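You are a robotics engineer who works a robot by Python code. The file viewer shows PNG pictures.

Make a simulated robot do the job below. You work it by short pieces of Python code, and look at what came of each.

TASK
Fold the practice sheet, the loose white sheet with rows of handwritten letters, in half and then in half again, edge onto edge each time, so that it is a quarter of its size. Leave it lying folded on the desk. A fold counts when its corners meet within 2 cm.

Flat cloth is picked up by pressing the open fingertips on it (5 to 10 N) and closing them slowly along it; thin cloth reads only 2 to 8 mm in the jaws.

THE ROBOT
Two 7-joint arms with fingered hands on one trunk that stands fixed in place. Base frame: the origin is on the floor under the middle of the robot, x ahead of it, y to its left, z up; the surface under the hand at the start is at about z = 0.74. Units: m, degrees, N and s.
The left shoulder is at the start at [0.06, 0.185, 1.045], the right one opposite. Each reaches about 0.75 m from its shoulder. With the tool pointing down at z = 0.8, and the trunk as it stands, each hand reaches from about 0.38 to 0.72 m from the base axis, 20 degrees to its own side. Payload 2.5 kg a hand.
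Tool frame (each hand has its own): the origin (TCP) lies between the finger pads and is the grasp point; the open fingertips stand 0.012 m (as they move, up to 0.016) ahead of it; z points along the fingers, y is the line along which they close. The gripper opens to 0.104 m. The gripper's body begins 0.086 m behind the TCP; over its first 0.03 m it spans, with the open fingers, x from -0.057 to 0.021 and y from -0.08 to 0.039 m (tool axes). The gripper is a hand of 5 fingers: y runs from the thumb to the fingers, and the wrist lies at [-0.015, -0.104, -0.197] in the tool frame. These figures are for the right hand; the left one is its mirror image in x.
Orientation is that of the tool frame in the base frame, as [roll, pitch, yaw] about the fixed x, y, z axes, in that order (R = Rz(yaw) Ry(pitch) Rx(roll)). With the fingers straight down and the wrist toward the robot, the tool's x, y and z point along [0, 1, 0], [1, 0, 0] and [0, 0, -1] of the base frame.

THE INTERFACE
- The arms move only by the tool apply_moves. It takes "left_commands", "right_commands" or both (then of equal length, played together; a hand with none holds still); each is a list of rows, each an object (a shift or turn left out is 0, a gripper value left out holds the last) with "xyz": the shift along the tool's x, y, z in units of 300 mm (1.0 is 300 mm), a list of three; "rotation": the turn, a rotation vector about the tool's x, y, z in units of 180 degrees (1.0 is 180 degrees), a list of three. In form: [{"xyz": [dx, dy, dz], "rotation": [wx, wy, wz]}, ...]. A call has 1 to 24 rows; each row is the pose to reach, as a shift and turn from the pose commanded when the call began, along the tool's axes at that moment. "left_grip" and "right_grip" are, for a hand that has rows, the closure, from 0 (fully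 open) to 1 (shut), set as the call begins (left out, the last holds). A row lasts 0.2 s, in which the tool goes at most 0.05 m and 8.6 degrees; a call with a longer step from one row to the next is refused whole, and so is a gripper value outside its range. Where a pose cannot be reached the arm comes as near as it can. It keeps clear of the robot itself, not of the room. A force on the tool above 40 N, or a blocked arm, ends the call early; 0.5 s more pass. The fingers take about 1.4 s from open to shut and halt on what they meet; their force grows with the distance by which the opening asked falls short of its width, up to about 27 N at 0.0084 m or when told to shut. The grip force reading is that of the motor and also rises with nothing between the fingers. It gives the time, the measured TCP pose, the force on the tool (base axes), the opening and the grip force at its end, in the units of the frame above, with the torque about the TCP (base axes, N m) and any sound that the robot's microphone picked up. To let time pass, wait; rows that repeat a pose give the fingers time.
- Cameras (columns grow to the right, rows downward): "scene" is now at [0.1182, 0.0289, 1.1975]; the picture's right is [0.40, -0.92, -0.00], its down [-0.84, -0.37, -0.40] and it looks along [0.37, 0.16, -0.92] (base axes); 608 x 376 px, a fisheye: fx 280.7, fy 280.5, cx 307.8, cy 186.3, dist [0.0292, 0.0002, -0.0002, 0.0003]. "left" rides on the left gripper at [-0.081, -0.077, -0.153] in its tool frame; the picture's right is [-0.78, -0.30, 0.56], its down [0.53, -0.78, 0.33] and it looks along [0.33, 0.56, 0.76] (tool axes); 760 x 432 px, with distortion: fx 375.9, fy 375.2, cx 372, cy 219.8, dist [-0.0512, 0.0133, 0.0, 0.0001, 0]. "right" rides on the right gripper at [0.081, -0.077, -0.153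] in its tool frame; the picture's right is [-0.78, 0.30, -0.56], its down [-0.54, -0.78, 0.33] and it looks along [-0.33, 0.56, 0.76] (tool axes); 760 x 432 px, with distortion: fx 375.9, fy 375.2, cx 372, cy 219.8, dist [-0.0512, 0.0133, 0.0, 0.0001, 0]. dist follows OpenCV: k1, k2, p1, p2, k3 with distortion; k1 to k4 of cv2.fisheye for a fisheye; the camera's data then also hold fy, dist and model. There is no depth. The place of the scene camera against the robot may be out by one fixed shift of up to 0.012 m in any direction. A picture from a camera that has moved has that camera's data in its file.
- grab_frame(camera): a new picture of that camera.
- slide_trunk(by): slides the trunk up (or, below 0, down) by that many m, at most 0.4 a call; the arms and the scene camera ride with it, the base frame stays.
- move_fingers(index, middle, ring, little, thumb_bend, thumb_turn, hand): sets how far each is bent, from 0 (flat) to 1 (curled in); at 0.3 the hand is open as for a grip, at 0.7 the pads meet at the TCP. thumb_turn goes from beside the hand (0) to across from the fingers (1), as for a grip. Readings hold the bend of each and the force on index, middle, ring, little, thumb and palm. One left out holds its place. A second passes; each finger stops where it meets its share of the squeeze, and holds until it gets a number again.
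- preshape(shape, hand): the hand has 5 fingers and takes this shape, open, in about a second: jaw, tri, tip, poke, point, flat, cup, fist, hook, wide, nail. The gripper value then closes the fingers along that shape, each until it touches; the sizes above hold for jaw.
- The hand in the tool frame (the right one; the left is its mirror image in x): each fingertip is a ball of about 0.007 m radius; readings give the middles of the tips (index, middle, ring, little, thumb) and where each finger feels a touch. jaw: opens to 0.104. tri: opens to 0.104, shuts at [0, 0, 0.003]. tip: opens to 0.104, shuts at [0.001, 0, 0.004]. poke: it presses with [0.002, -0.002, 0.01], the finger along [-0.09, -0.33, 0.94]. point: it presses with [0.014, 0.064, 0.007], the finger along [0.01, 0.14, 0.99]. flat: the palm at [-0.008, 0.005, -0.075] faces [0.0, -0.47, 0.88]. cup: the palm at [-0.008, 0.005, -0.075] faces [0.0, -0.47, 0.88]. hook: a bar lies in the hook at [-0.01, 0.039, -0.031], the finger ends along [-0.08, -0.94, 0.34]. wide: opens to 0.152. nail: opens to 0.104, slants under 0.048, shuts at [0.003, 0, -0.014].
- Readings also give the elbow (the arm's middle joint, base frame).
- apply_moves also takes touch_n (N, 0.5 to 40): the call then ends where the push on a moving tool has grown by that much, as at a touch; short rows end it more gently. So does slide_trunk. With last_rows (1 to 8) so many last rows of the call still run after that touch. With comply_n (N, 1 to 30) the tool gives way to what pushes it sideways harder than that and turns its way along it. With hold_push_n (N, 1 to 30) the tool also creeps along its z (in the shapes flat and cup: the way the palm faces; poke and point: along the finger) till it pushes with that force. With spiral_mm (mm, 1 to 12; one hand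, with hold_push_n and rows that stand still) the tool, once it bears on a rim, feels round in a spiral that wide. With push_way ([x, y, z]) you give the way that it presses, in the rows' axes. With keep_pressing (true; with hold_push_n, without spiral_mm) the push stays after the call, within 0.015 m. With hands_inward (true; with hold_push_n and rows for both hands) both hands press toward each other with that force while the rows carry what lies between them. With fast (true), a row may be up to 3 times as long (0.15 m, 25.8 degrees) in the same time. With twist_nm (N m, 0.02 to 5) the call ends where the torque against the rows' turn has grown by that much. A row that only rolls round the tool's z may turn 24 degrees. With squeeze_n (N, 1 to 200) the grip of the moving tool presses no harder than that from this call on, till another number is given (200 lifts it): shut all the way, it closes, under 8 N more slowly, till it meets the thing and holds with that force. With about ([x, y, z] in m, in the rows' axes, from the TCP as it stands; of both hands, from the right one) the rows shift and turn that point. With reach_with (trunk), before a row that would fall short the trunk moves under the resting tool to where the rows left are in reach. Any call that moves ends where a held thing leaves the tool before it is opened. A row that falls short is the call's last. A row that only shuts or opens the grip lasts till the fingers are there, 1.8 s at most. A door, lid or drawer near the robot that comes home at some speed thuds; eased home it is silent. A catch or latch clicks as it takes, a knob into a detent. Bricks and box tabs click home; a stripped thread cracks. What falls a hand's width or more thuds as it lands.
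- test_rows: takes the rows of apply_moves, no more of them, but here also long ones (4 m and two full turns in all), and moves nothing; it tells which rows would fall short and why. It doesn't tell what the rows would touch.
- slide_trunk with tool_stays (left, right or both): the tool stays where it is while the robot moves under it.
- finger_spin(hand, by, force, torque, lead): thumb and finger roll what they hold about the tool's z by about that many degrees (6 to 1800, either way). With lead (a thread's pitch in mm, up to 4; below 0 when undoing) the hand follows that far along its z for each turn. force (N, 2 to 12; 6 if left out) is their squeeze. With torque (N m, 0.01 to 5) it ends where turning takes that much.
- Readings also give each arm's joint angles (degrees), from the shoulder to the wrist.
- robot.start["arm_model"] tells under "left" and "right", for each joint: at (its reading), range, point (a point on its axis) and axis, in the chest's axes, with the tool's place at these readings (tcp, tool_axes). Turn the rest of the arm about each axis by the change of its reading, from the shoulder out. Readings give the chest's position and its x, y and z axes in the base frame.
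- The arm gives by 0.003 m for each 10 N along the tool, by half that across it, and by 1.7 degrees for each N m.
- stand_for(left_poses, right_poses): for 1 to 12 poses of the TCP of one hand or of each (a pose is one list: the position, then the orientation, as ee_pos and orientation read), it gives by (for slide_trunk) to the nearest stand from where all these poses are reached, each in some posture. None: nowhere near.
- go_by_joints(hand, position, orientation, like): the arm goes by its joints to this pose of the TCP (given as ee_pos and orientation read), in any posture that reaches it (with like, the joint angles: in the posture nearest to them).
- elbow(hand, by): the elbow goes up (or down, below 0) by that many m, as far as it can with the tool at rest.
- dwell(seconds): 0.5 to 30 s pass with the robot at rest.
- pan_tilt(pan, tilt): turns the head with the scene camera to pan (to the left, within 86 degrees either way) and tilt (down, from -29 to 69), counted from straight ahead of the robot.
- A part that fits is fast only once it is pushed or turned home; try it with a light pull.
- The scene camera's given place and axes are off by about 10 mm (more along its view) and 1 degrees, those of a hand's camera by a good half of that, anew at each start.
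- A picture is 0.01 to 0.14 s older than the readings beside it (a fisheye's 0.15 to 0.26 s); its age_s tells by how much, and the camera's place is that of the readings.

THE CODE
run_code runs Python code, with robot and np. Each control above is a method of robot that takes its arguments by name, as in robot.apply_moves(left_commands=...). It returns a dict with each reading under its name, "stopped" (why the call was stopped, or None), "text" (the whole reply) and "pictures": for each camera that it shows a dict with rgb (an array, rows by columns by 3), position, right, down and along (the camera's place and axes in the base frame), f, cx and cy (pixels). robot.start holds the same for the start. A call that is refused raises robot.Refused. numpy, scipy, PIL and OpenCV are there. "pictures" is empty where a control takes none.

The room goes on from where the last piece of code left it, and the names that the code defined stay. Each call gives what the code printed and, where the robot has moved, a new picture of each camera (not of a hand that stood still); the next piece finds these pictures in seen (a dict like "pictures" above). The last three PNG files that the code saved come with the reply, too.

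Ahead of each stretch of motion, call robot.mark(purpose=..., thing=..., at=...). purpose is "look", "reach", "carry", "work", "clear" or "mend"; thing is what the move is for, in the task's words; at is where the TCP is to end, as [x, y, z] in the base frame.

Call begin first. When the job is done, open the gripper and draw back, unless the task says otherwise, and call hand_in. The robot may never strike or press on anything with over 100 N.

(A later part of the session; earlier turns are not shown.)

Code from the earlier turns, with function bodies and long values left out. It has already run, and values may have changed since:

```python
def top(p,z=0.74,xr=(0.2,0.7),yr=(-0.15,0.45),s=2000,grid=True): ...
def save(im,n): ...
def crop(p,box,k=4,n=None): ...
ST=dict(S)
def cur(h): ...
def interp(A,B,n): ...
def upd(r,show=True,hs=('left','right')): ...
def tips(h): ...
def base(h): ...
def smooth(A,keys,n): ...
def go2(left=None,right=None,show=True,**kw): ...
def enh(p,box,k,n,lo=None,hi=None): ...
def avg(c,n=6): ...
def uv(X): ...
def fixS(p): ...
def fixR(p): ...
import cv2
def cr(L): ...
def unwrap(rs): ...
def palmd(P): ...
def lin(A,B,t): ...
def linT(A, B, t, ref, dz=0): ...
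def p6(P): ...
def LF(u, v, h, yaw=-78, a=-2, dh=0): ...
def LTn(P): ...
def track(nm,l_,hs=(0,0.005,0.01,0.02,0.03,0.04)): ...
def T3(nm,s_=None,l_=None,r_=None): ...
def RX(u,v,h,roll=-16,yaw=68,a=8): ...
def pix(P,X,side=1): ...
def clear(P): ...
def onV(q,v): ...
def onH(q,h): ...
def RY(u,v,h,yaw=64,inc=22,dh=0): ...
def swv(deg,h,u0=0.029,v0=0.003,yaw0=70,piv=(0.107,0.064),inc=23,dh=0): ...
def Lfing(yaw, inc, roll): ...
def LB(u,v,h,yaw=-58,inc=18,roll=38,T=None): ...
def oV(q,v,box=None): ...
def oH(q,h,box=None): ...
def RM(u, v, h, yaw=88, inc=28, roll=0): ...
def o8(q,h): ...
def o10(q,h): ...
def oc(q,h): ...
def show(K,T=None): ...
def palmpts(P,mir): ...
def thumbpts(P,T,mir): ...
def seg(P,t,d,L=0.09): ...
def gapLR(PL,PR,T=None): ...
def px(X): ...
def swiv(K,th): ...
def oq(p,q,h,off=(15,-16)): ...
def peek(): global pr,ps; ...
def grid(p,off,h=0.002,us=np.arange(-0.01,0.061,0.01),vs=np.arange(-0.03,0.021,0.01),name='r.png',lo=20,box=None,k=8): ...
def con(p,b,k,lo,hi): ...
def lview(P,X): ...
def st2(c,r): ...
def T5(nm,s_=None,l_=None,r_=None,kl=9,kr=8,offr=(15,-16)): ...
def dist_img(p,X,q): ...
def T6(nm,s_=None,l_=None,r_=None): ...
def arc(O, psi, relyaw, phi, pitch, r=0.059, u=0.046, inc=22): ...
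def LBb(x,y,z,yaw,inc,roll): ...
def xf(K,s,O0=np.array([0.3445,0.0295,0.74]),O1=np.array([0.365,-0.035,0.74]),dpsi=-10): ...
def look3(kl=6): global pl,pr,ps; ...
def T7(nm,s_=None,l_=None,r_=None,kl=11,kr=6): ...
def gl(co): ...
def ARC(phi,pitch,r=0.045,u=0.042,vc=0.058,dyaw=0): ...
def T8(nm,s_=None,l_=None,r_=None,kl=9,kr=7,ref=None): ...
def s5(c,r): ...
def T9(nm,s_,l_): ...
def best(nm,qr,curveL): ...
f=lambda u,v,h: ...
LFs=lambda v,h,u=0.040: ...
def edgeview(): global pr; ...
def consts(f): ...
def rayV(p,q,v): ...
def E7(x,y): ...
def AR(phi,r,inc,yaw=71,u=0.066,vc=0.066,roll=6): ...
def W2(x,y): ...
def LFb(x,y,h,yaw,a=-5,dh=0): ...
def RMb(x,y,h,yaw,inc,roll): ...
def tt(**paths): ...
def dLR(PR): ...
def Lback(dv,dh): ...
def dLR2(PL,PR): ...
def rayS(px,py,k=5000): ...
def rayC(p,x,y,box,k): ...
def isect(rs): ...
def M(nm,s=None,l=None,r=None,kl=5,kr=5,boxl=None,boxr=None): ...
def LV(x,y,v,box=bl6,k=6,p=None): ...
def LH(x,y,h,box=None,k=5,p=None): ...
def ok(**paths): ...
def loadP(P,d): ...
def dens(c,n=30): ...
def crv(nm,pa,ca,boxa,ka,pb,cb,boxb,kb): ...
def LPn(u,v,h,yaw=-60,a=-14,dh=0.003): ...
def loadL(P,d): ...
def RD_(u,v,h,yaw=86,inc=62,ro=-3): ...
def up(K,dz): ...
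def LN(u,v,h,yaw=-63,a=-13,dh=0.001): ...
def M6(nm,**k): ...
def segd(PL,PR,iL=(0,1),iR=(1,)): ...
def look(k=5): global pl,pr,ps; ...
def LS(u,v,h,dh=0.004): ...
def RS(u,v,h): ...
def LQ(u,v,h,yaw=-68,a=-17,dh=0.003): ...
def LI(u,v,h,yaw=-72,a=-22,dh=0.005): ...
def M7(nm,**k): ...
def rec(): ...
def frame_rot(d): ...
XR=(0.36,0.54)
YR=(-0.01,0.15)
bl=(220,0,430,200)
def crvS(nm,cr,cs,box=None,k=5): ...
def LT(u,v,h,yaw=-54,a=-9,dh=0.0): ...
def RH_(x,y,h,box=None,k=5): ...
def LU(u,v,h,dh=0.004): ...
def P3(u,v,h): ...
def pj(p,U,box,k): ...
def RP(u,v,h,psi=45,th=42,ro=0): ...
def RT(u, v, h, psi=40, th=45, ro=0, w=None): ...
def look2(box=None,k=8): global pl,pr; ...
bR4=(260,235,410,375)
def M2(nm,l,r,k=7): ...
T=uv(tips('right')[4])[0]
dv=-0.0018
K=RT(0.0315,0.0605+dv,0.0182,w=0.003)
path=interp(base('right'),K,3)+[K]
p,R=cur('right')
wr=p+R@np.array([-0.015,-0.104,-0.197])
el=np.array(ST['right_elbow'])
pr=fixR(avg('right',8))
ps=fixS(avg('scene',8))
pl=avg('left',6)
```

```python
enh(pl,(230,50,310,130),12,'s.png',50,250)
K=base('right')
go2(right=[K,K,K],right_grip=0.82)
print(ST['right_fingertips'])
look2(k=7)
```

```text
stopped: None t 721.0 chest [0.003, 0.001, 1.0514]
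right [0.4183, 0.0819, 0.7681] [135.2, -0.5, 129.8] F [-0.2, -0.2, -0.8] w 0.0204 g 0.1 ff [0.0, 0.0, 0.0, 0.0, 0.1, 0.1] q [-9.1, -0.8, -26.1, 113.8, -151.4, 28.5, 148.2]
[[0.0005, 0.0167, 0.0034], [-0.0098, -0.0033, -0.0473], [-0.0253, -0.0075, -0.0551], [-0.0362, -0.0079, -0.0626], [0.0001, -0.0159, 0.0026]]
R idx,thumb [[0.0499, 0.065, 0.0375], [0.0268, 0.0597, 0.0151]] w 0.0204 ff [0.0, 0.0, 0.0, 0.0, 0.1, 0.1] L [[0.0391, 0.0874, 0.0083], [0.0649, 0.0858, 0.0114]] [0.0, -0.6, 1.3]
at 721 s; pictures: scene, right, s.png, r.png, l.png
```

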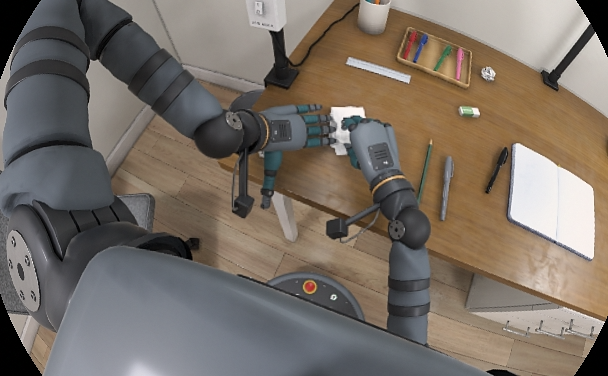

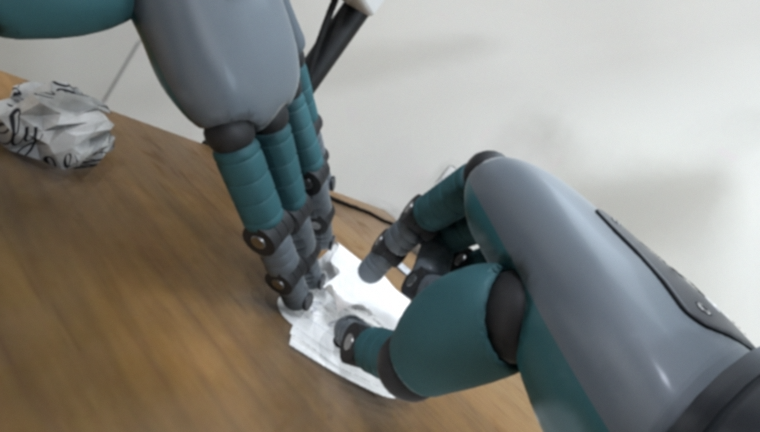

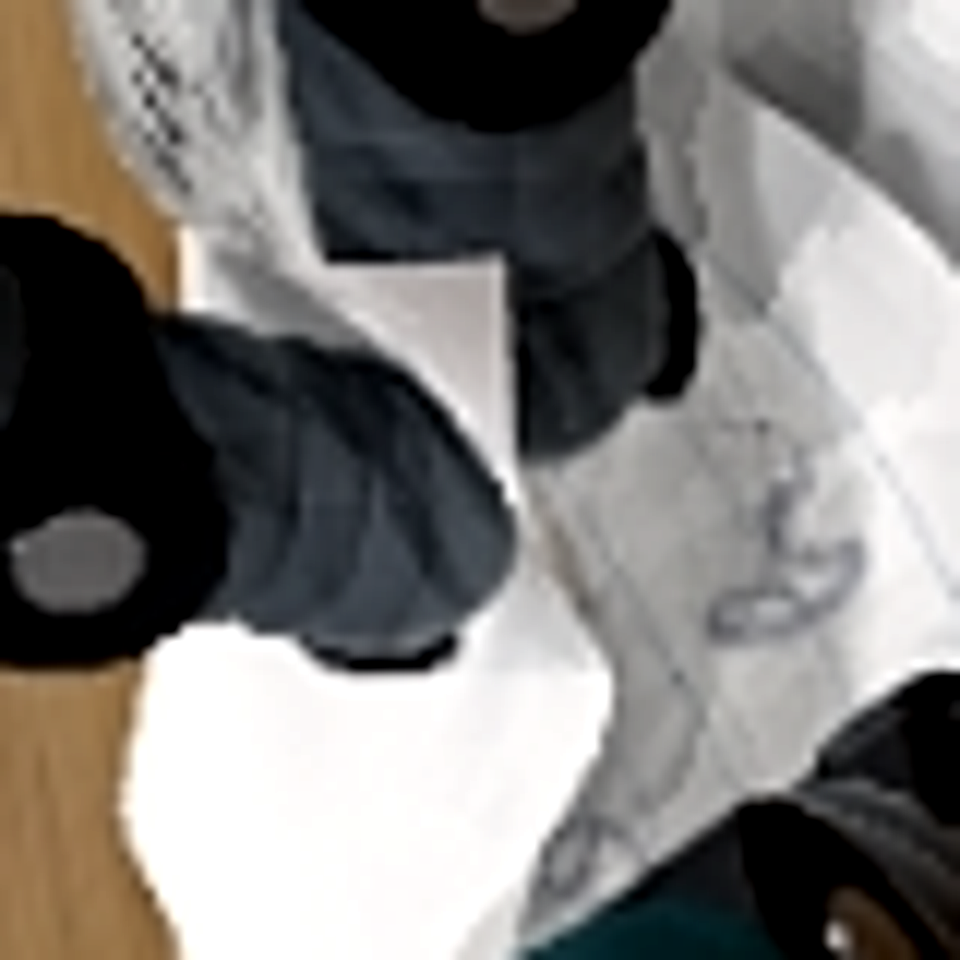

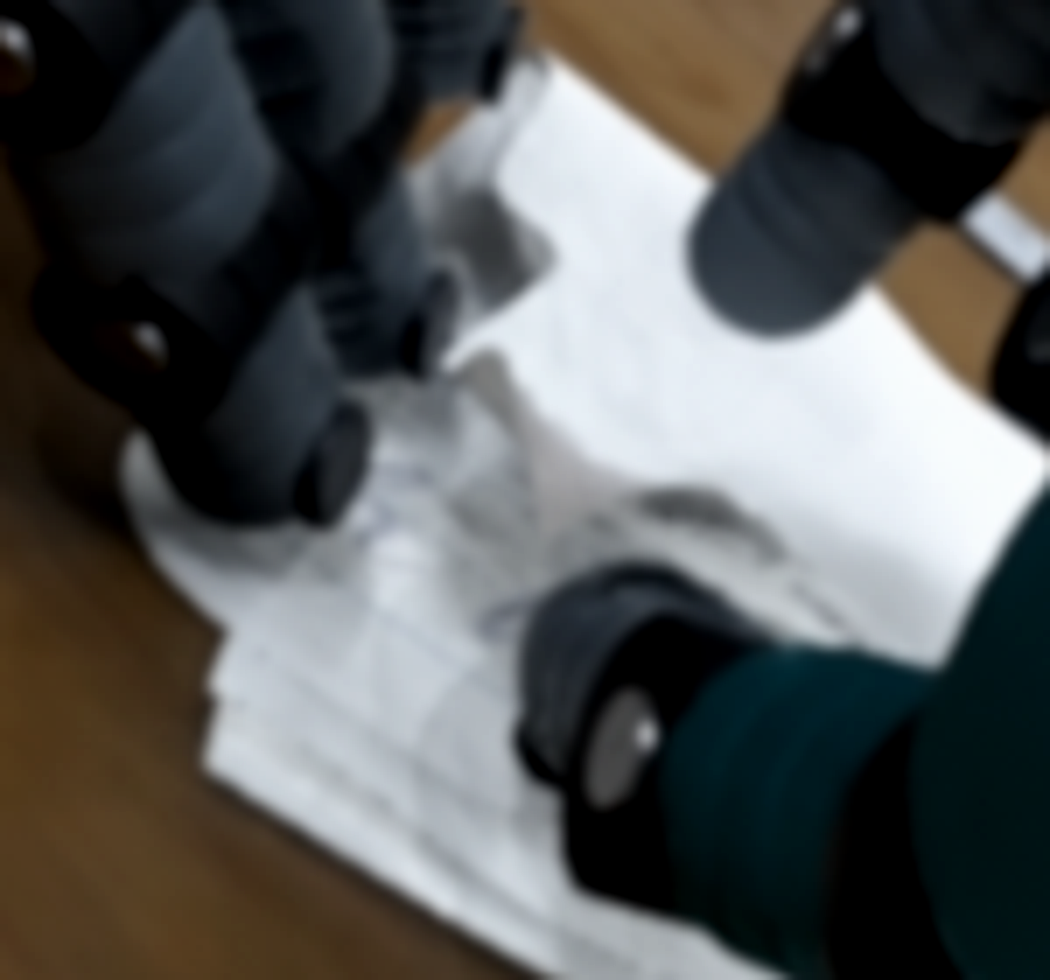

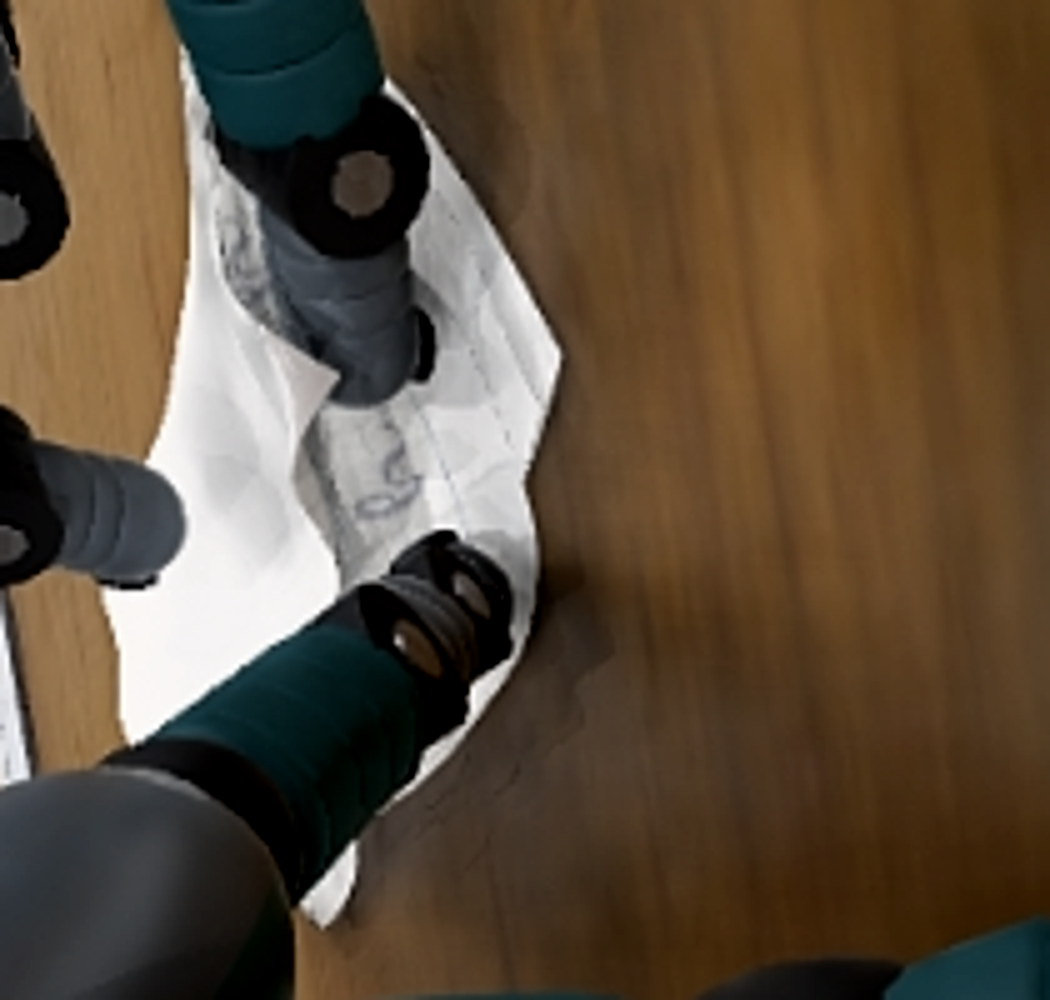

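```python
enh(pr,(315,275,385,335),15,'r.png',70,255)
enh(pl,(255,45,310,125),12,'l.png',70,255)
M2('V',(338,373),(548,555)); M2('V',(338,373),(540,540)); M2('B',(296,470),(495,350)); M2('A',(235,305),(700,490)); M2('E',(340,578),(440,365)); M2('LR',(562,356),(203,768));M2('UR',(535,415),(210,690))
```

```text
V [0.0216, 0.0693, 0.0191] [0.0016, 0.0016]
V [0.0206, 0.0706, 0.0199] [0.0014, 0.0014]
B [0.0261, 0.0797, 0.0264] [0.001, 0.001]
A [0.0173, 0.0651, 0.0302] [0.0016, 0.0016]
E [0.0419, 0.0798, 0.0176] [0.001, 0.001]
LR [0.0073, 0.0811, 0.0014] [0.0017, 0.0017]
UR [0.0139, 0.0827, 0.0025] [0.0019, 0.0019]
at 721 s; pictures: r.png, l.png
```

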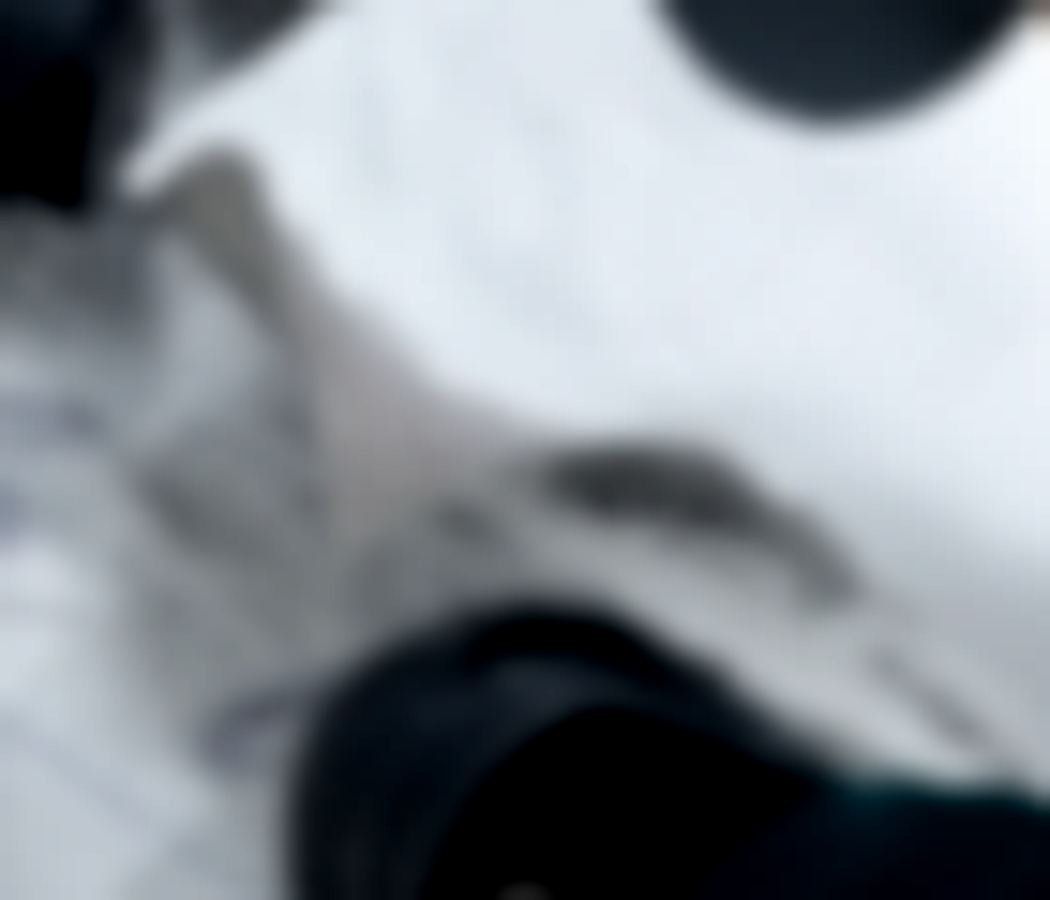

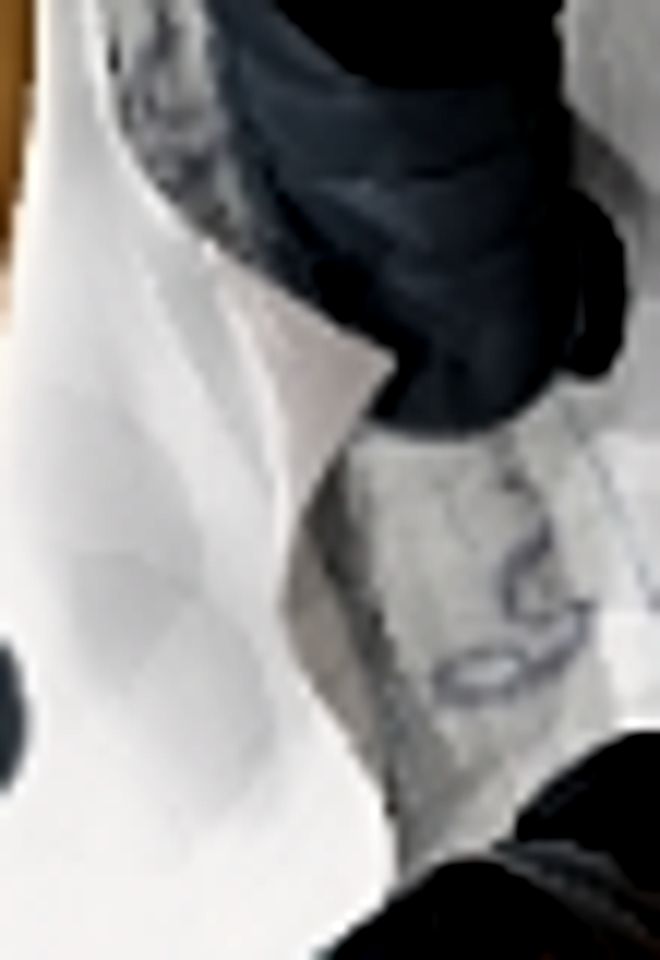

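```python
r=upd(robot.move_fingers(index=0.69,hand='right'),hs=['right'])
T=np.array(ST['right_fingertips']); print(T[[0,4]], np.linalg.norm(T[0]-T[4]), ST['right_bend'])
def RT(u,v,h,psi=40,th=45,ro=0):
    R=RP(0,0,0,psi,th,ro)[1]
    return (P3(u,v,h)-R@np.array(ST['right_fingertips'][4]),R)
if np.linalg.norm(T[0]-T[4])>0.0205:
    dv=-0.0012
    path=smooth(base('right'),[RT(0.0295,0.0635+dv,0.0168),RT(0.025,0.0675+dv,0.017),RT(0.0195,0.071+dv,0.0158)],6)
    ok(right=path); go2(right=path)
look2(k=7)
```

```text
stopped: None t 721.9 chest [0.003, 0.001, 1.0514]
right [0.4184, 0.082, 0.7681] [135.2, -0.5, 129.8] F [0.8, 0.3, 0.4] w 0.0118 g 0.0 ff [0.0, 0.0, 0.1, 0.1, 0.1, 0.0] q [-9.1, -0.8, -26.1, 113.8, -151.4, 28.5, 148.2]
[[ 0.0056  0.0089  0.0043]
 [ 0.0001 -0.0159  0.0026]] 0.025459379411132552 [0.69, 0.93, 0.95, 0.96, 0.63, 1.0]
stopped: None t 723.4 chest [0.0029, 0.001, 1.0514]
right [0.4076, 0.089, 0.7696] [133.3, 1.5, 130.8] F [0.7, 0.4, 0.1] w 0.0118 g 0.1 ff [0.0, 0.1, 0.1, 0.0, 0.1, 0.1] q [-10.6, 0.7, -28.4, 114.3, -150.2, 24.9, 145.2]
R idx,thumb [[0.0375, 0.0804, 0.033], [0.0211, 0.0704, 0.0162]] w 0.0118 ff [0.0, 0.1, 0.1, 0.0, 0.1, 0.1] L [[0.0396, 0.0873, 0.0081], [0.0653, 0.0859, 0.0112]] [0.3, 0.8, 0.3]
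at 723 s; pictures: scene, right, r.png, l.png
```

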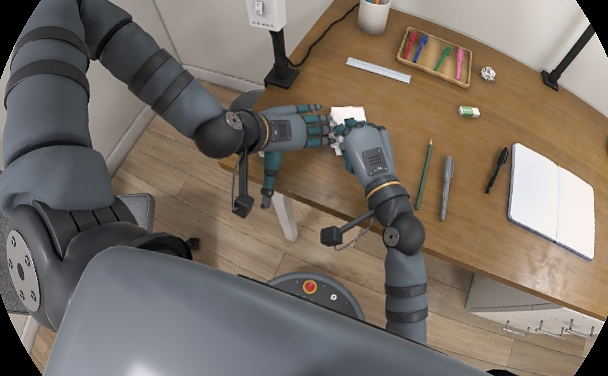

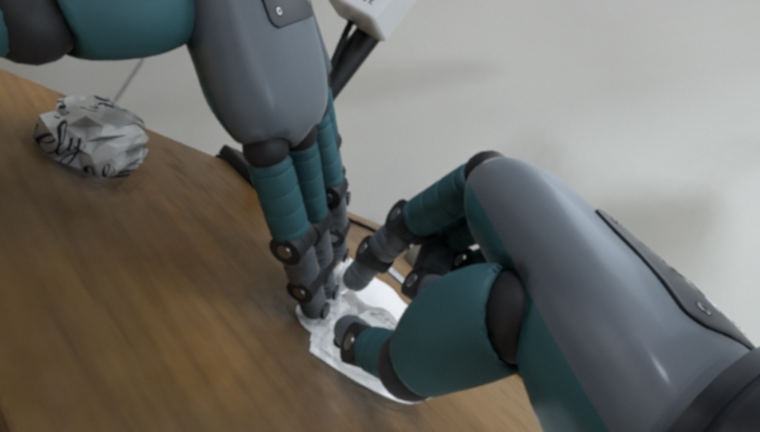

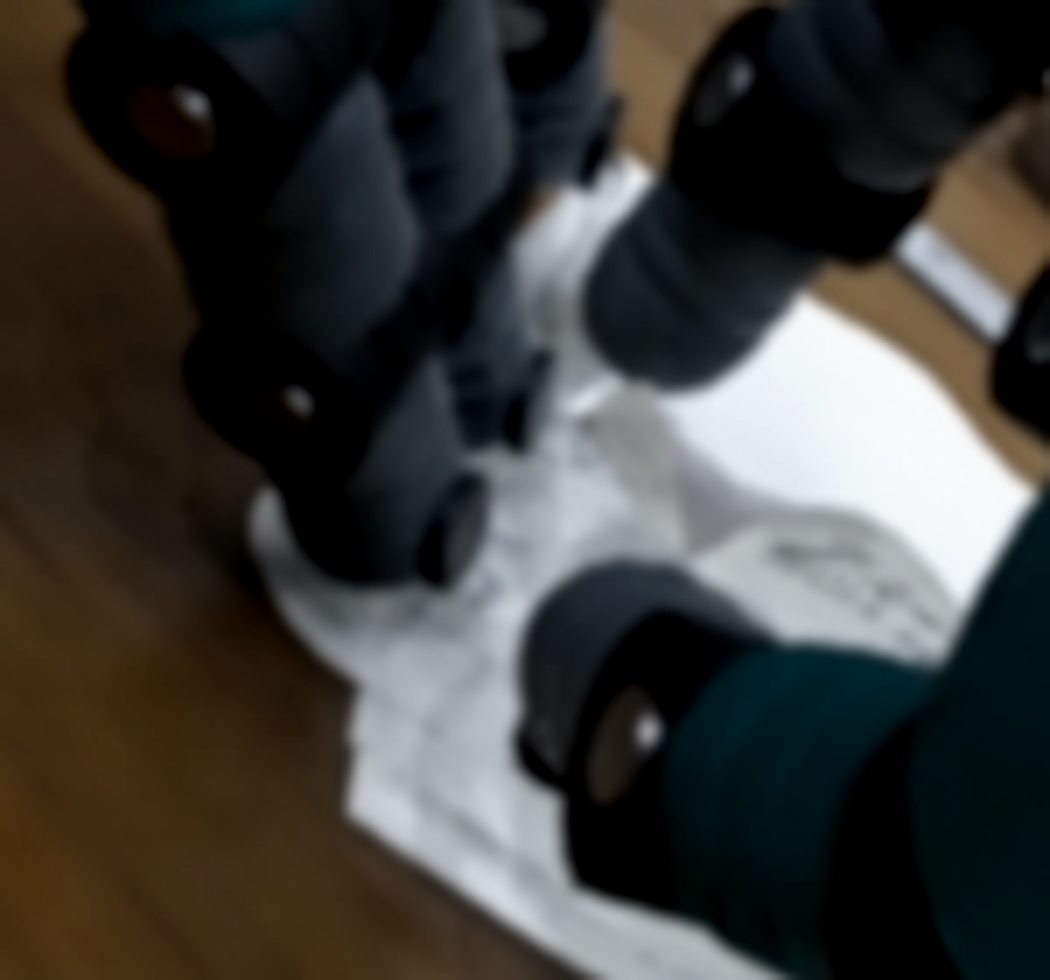

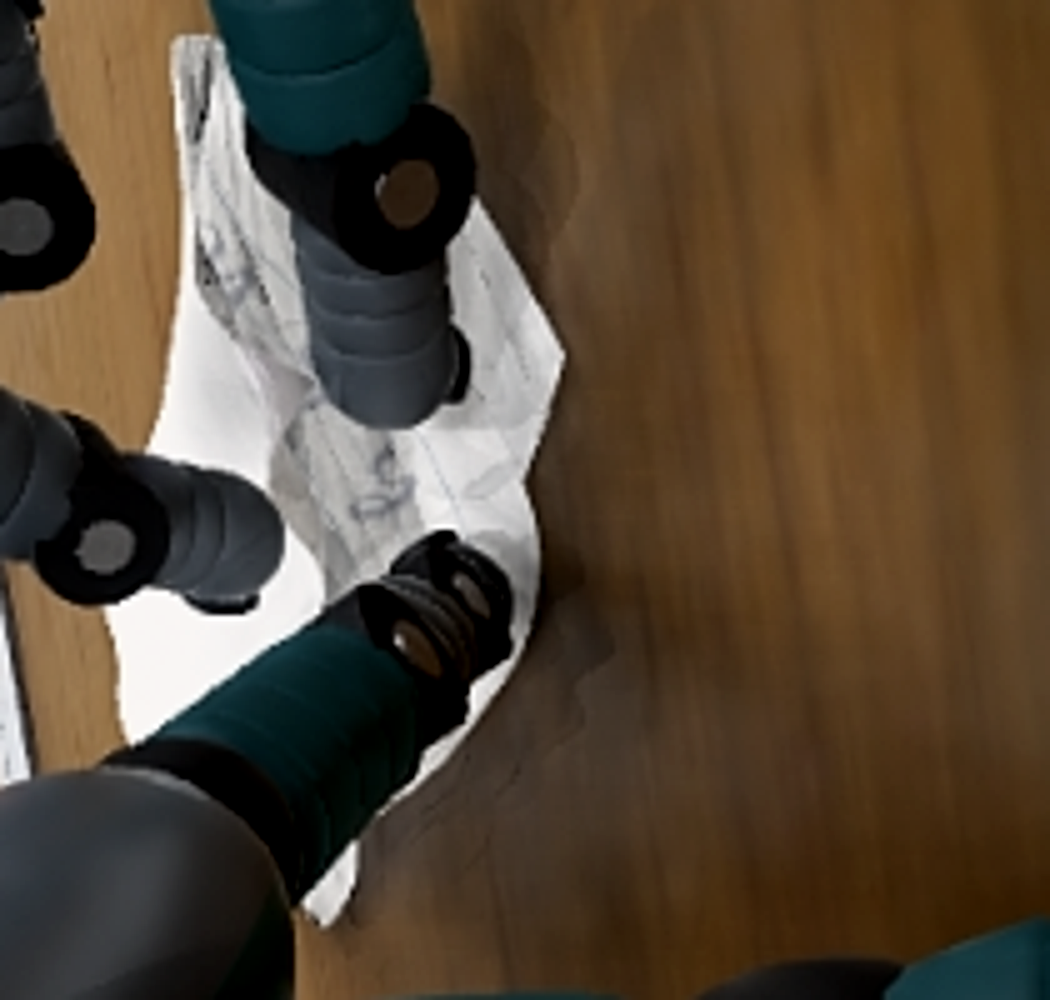

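```python
V=M2('V',(316,383),(692,555)); B=M2('B',(272,470),(650,385)); A=M2('A',(205,295),(830,512)); M2('E',(325,590),(565,412)); M2('LR',(565,355),(346,806))
M2('letter',(368,510),(490,590))
enh(pr,(330,275,400,335),15,'r.png',60,240)
enh(pl,(250,45,310,125),12,'l.png',70,255)
r=upd(robot.dwell(seconds=0.5)); print(ST['left_mean force'])
```

```text
V [0.0236, 0.0692, 0.0215] [0.0012, 0.0012]
B [0.0278, 0.0782, 0.0282] [0.001, 0.001]
A [0.0165, 0.0654, 0.0329] [0.0023, 0.0023]
E [0.0453, 0.0787, 0.018] [0.0013, 0.0013]
LR [0.0083, 0.08, -0.0] [0.0019, 0.0019]
letter [0.0348, 0.076, 0.0106] [0.005, 0.005]
stopped: None t 723.9 chest [0.003, 0.001, 1.0514]
left [0.3696, 0.2035, 0.747] [-168.8, -32.7, 30.5] F [0.4, 1.1, 2.1] w 0.1688 g 0.2 ff [0.0, 0.1, 0.0, 0.0, 0.1, 0.1] q [-62.2, 133.9, 18.6, 139.1, 5.7, -52.5, 64.5]
right [0.4077, 0.0889, 0.7692] [133.4, 1.3, 131.0] F [0.2, 0.7, 0.6] w 0.0118 g 0.1 ff [0.0, 0.1, 0.0, 0.0, 0.0, 0.0] q [-10.6, 0.7, -28.3, 114.3, -150.2, 24.9, 145.3]
[0.12, -0.1, 0.83]
at 724 s; pictures: scene, r.png, l.png
```

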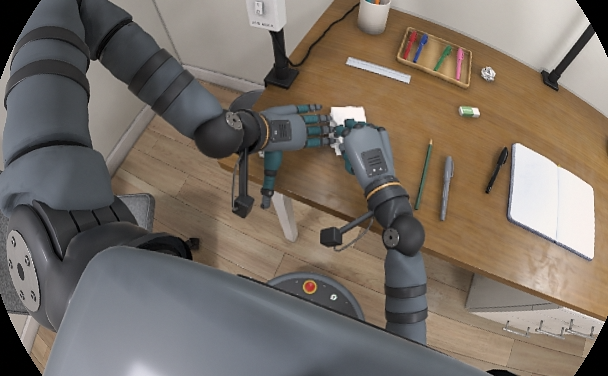

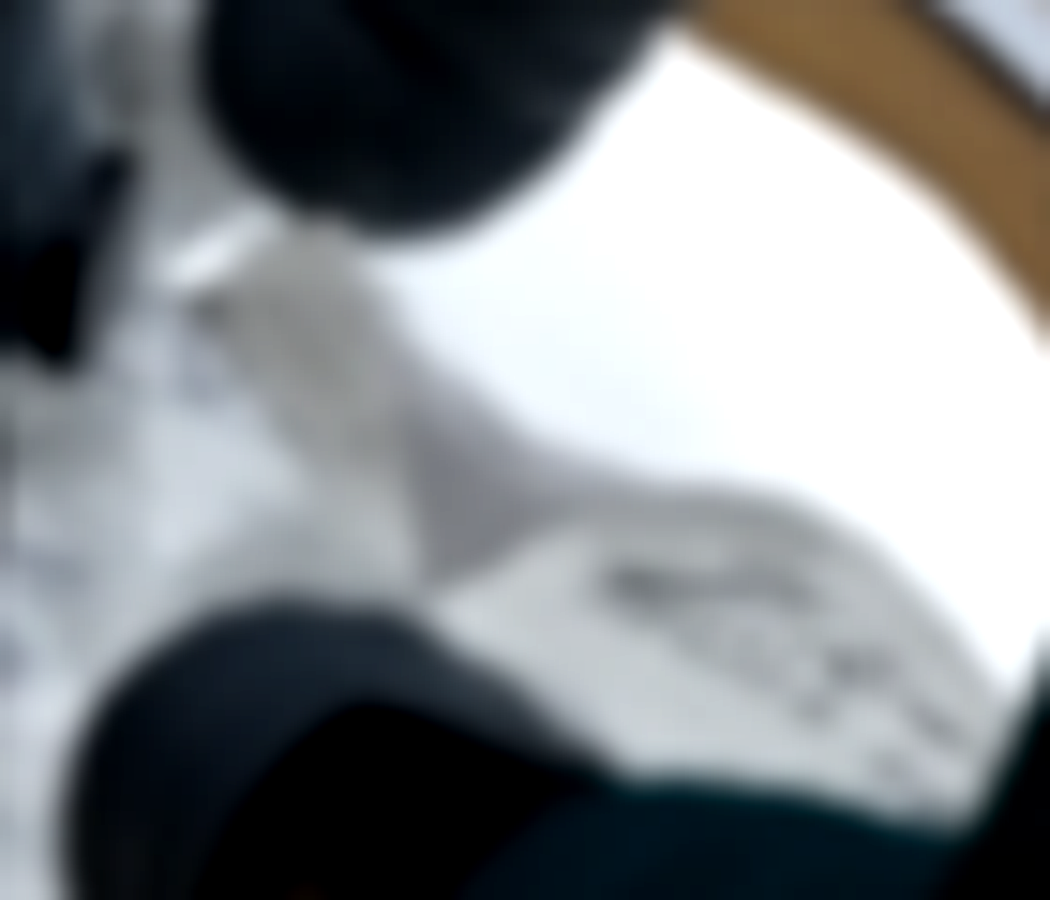

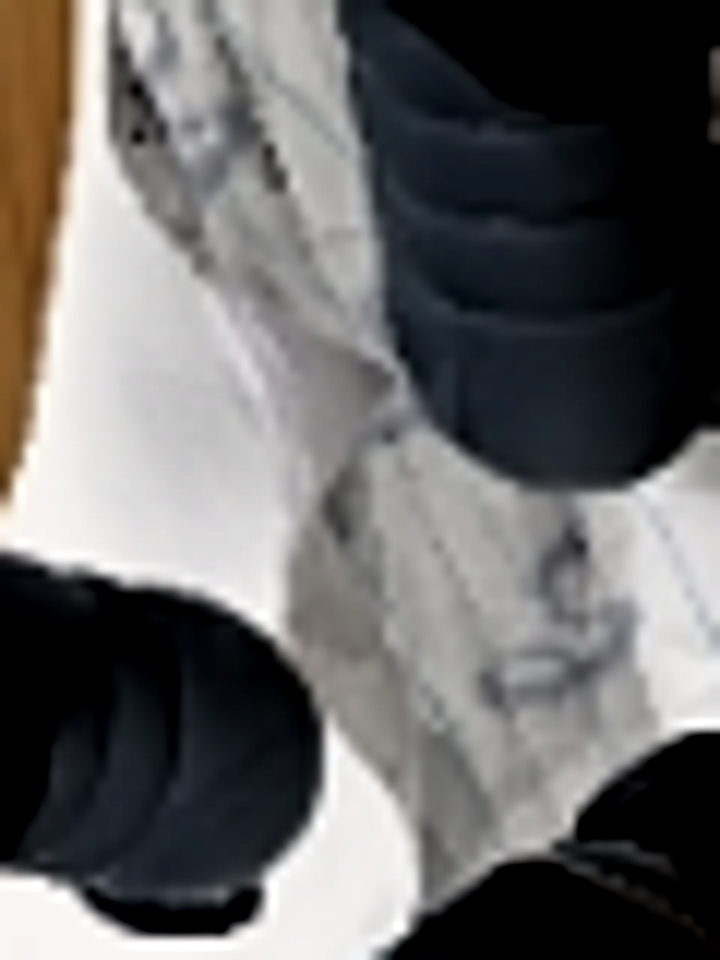

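```python
pathR=smooth(base('right'),[RT(0.004,0.069,0.0165),RT(-0.02,0.062,0.018,43)],6)
ok(right=pathR); go2(right=pathR)
Kl=LU(0.0385,0.108,0.034)
pathL=smooth(base('left'),[LU(0.038,0.0905,0.012),LU(0.038,0.098,0.024),Kl],7)
print([palmd(k).min() for k in pathL]); ok(left=pathL); go2(left=pathL)
bR4=(250,210,410,370); bl=(220,0,430,200)
look2(k=6)
ps=fixS(avg('scene',12)); save(top(ps,0.745,XR,YR,5000),'s.png')
```

```text
stopped: None t 725.5 chest [0.0029, 0.0005, 1.0515]
right [0.3756, 0.0619, 0.769] [133.7, 1.4, 134.0] F [-0.3, -0.8, 0.1] w 0.0118 g 0.1 ff [0.1, 0.0, 0.1, 0.0, 0.0, 0.1] q [-14.1, 11.0, -28.8, 121.2, -144.4, 23.6, 146.3]
[np.float64(0.038), np.float64(0.042), np.float64(0.045), np.float64(0.048), np.float64(0.05), np.float64(0.05), np.float64(0.049)]
stopped: stopped in row 7 (left hand): the held thing left the tool; the commanded pose is now the measured one t 727.3 chest [0.003, 0.0007, 1.0515]
left [0.3619, 0.2143, 0.772] [-167.7, -32.9, 29.9] F [-0.2, 0.7, 0.6] w 0.1684 g 0.0 ff [0.0, 0.1, 0.1, 0.0, 0.0, 0.0] q [-52.1, 131.4, 13.5, 143.4, 9.8, -50.2, 60.6]
stopped: None t 727.9 chest [0.0028, 0.0008, 1.0515]
left [0.3603, 0.2171, 0.7759] [-168.0, -32.8, 30.1] F [1.0, 0.2, -0.1] w 0.1684 g 0.0 ff [0.1, 0.0, 0.0, 0.1, 0.0, 0.1] q [-49.8, 130.5, 11.9, 144.0, 10.1, -49.1, 59.8]
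R idx,thumb [[-0.0037, 0.0719, 0.0322], [-0.0196, 0.061, 0.0156]] w 0.0118 ff [0.0, 0.1, 0.0, 0.1, 0.0, 0.0] L [[0.038, 0.1049, 0.035], [0.0633, 0.1021, 0.0389]] [1.0, 0.2, -0.1]
at 728 s; pictures: scene, right, left, r.png, l.png, s.png
```

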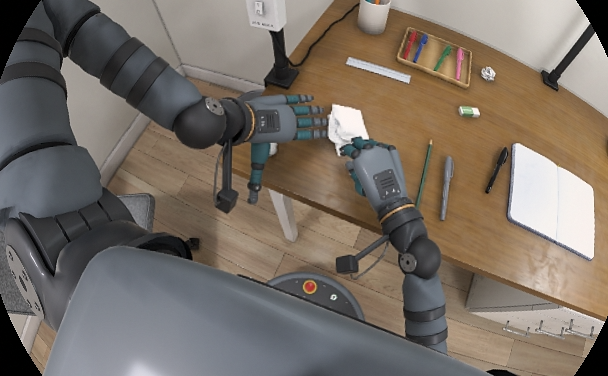

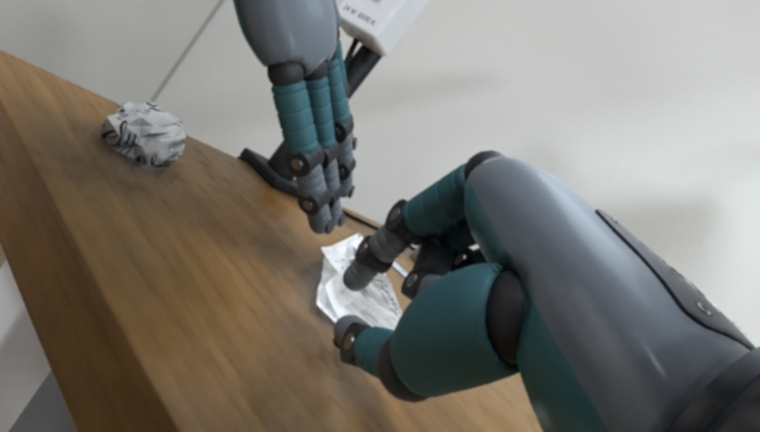

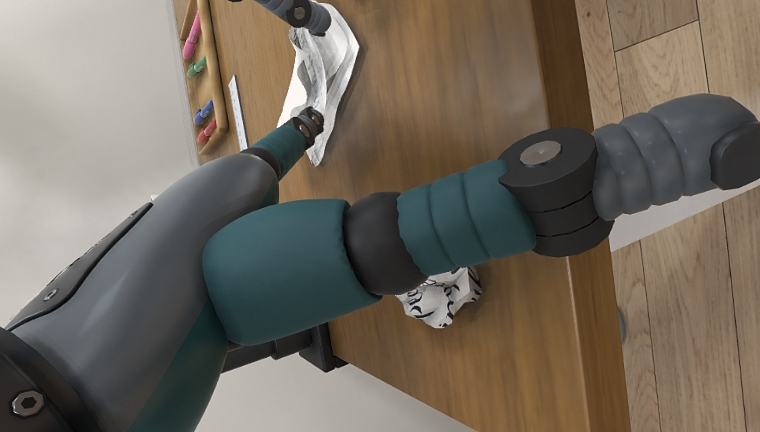

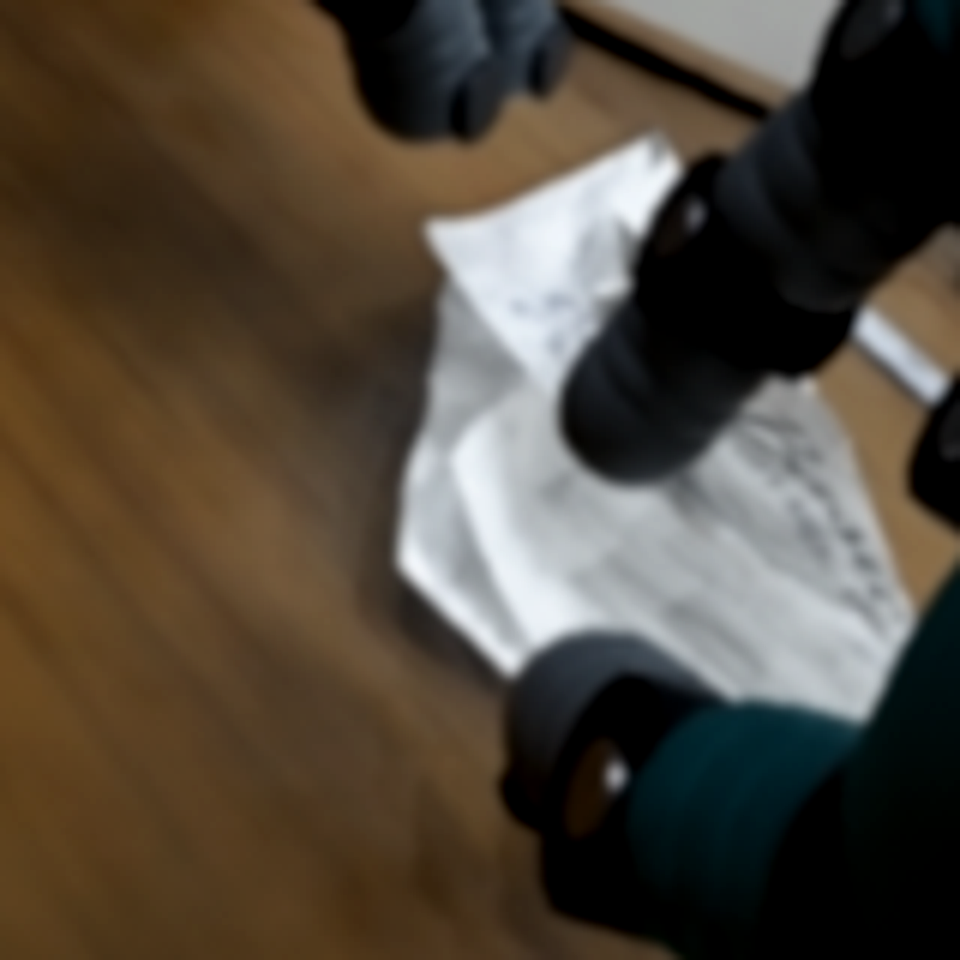

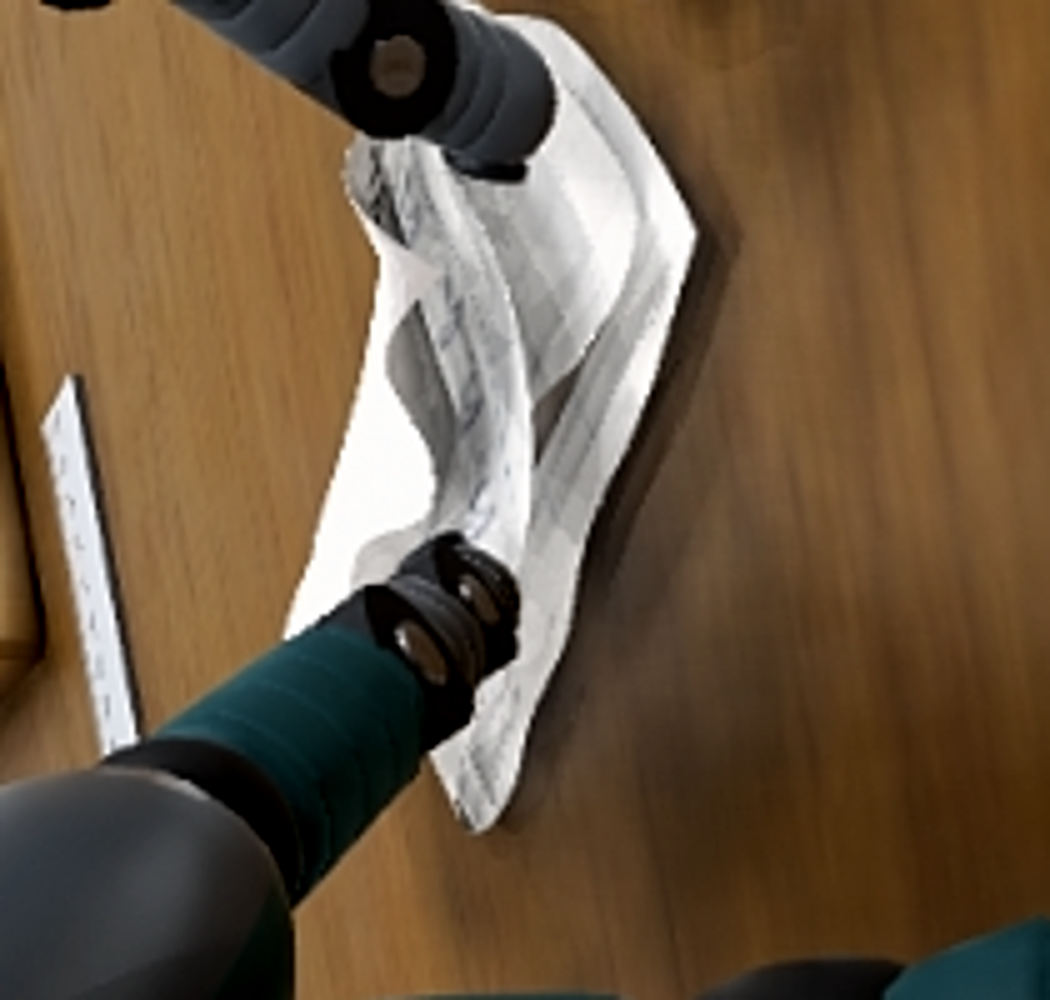

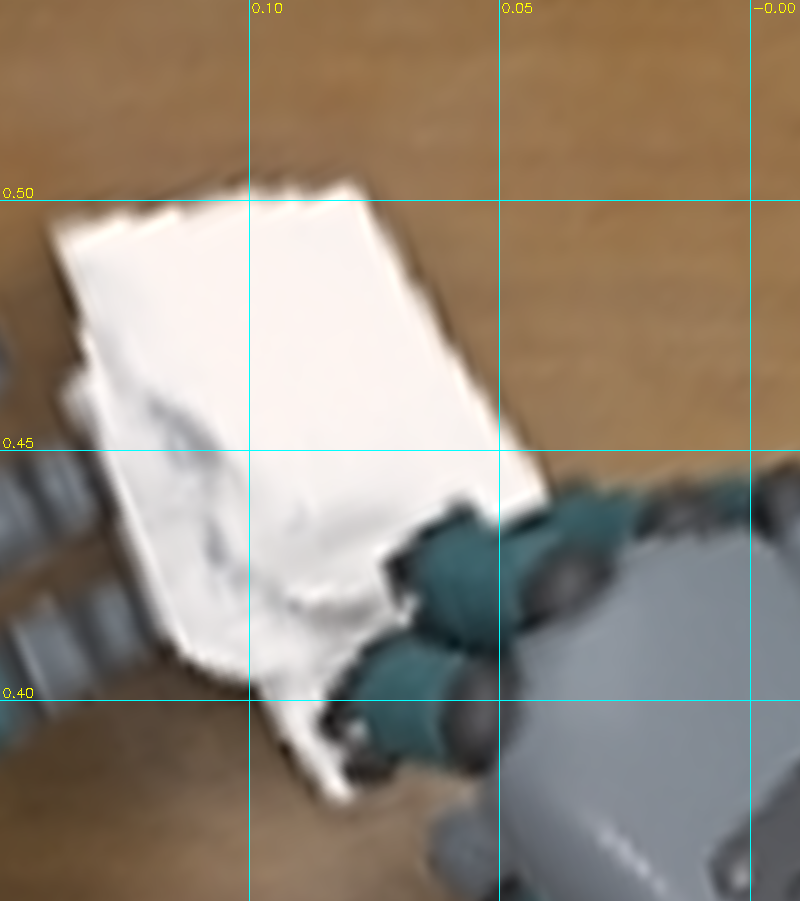

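```python
pr=fixR(avg('right',20)); pl=avg('left',12)
bR5=(305,230,375,320); enh(pr,bR5,11,'r.png',90,255)
bL5=(280,20,370,130); enh(pl,bL5,9,'l.png',120,255)
def M2(nm,l,r,s=None,k=6): return M(nm,s=s,l=l,r=r,kr=k,boxr=bR4)
LRp=M2('LR',(697,235),(397,567),(340,800)); M2('LR',(697,235),(397,567)); M2('UR',(636,225),(455,460))
M('UL s+r',s=(185,660),r=(427,225),kr=6,boxr=bR4)
M('UL s+r',s=(175,645),r=(427,225),kr=6,boxr=bR4)
M('CL s+r',s=(52,228),r=(660,132),kr=6,boxr=bR4)
for h in (0.02,0.025,0.03,0.035):
    U=LH(427,225,h,bR4,6,pr); print(U,pj(pl,U,bl,5))
for h in (0.025,0.03,0.035,0.04): print('V',LH(445,272,h))
print('CR',LH(480,832,0.004))
```

```text
LR [0.0022, 0.0794, 0.0055] [0.0003, 0.0018, 0.0016]
LR [0.0025, 0.0793, 0.0054] [0.0017, 0.0017]
UR [0.0004, 0.0818, 0.0163] [0.0008, 0.0008]
UL s+r [0.0289, 0.0966, 0.0241] [0.0002, 0.0002]
UL s+r [0.033, 0.0967, 0.0231] [0.0001, 0.0001]
CL s+r [0.1049, 0.0814, 0.0353] [0.0013, 0.0013]
[0.0462, 0.0968, 0.02] [531. 617.]
[0.025, 0.0968, 0.025] [549. 488.]
[0.0038, 0.0968, 0.03] [570. 336.]
[-0.0174, 0.0968, 0.035] [596. 153.]
V [0.0255, 0.0597, 0.025]
V [0.0188, 0.0685, 0.03]
V [0.0122, 0.0772, 0.035]
V [0.0056, 0.086, 0.04]
CR [0.1062, 0.0857, 0.004]
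at 728 s; pictures: r.png, l.png
```

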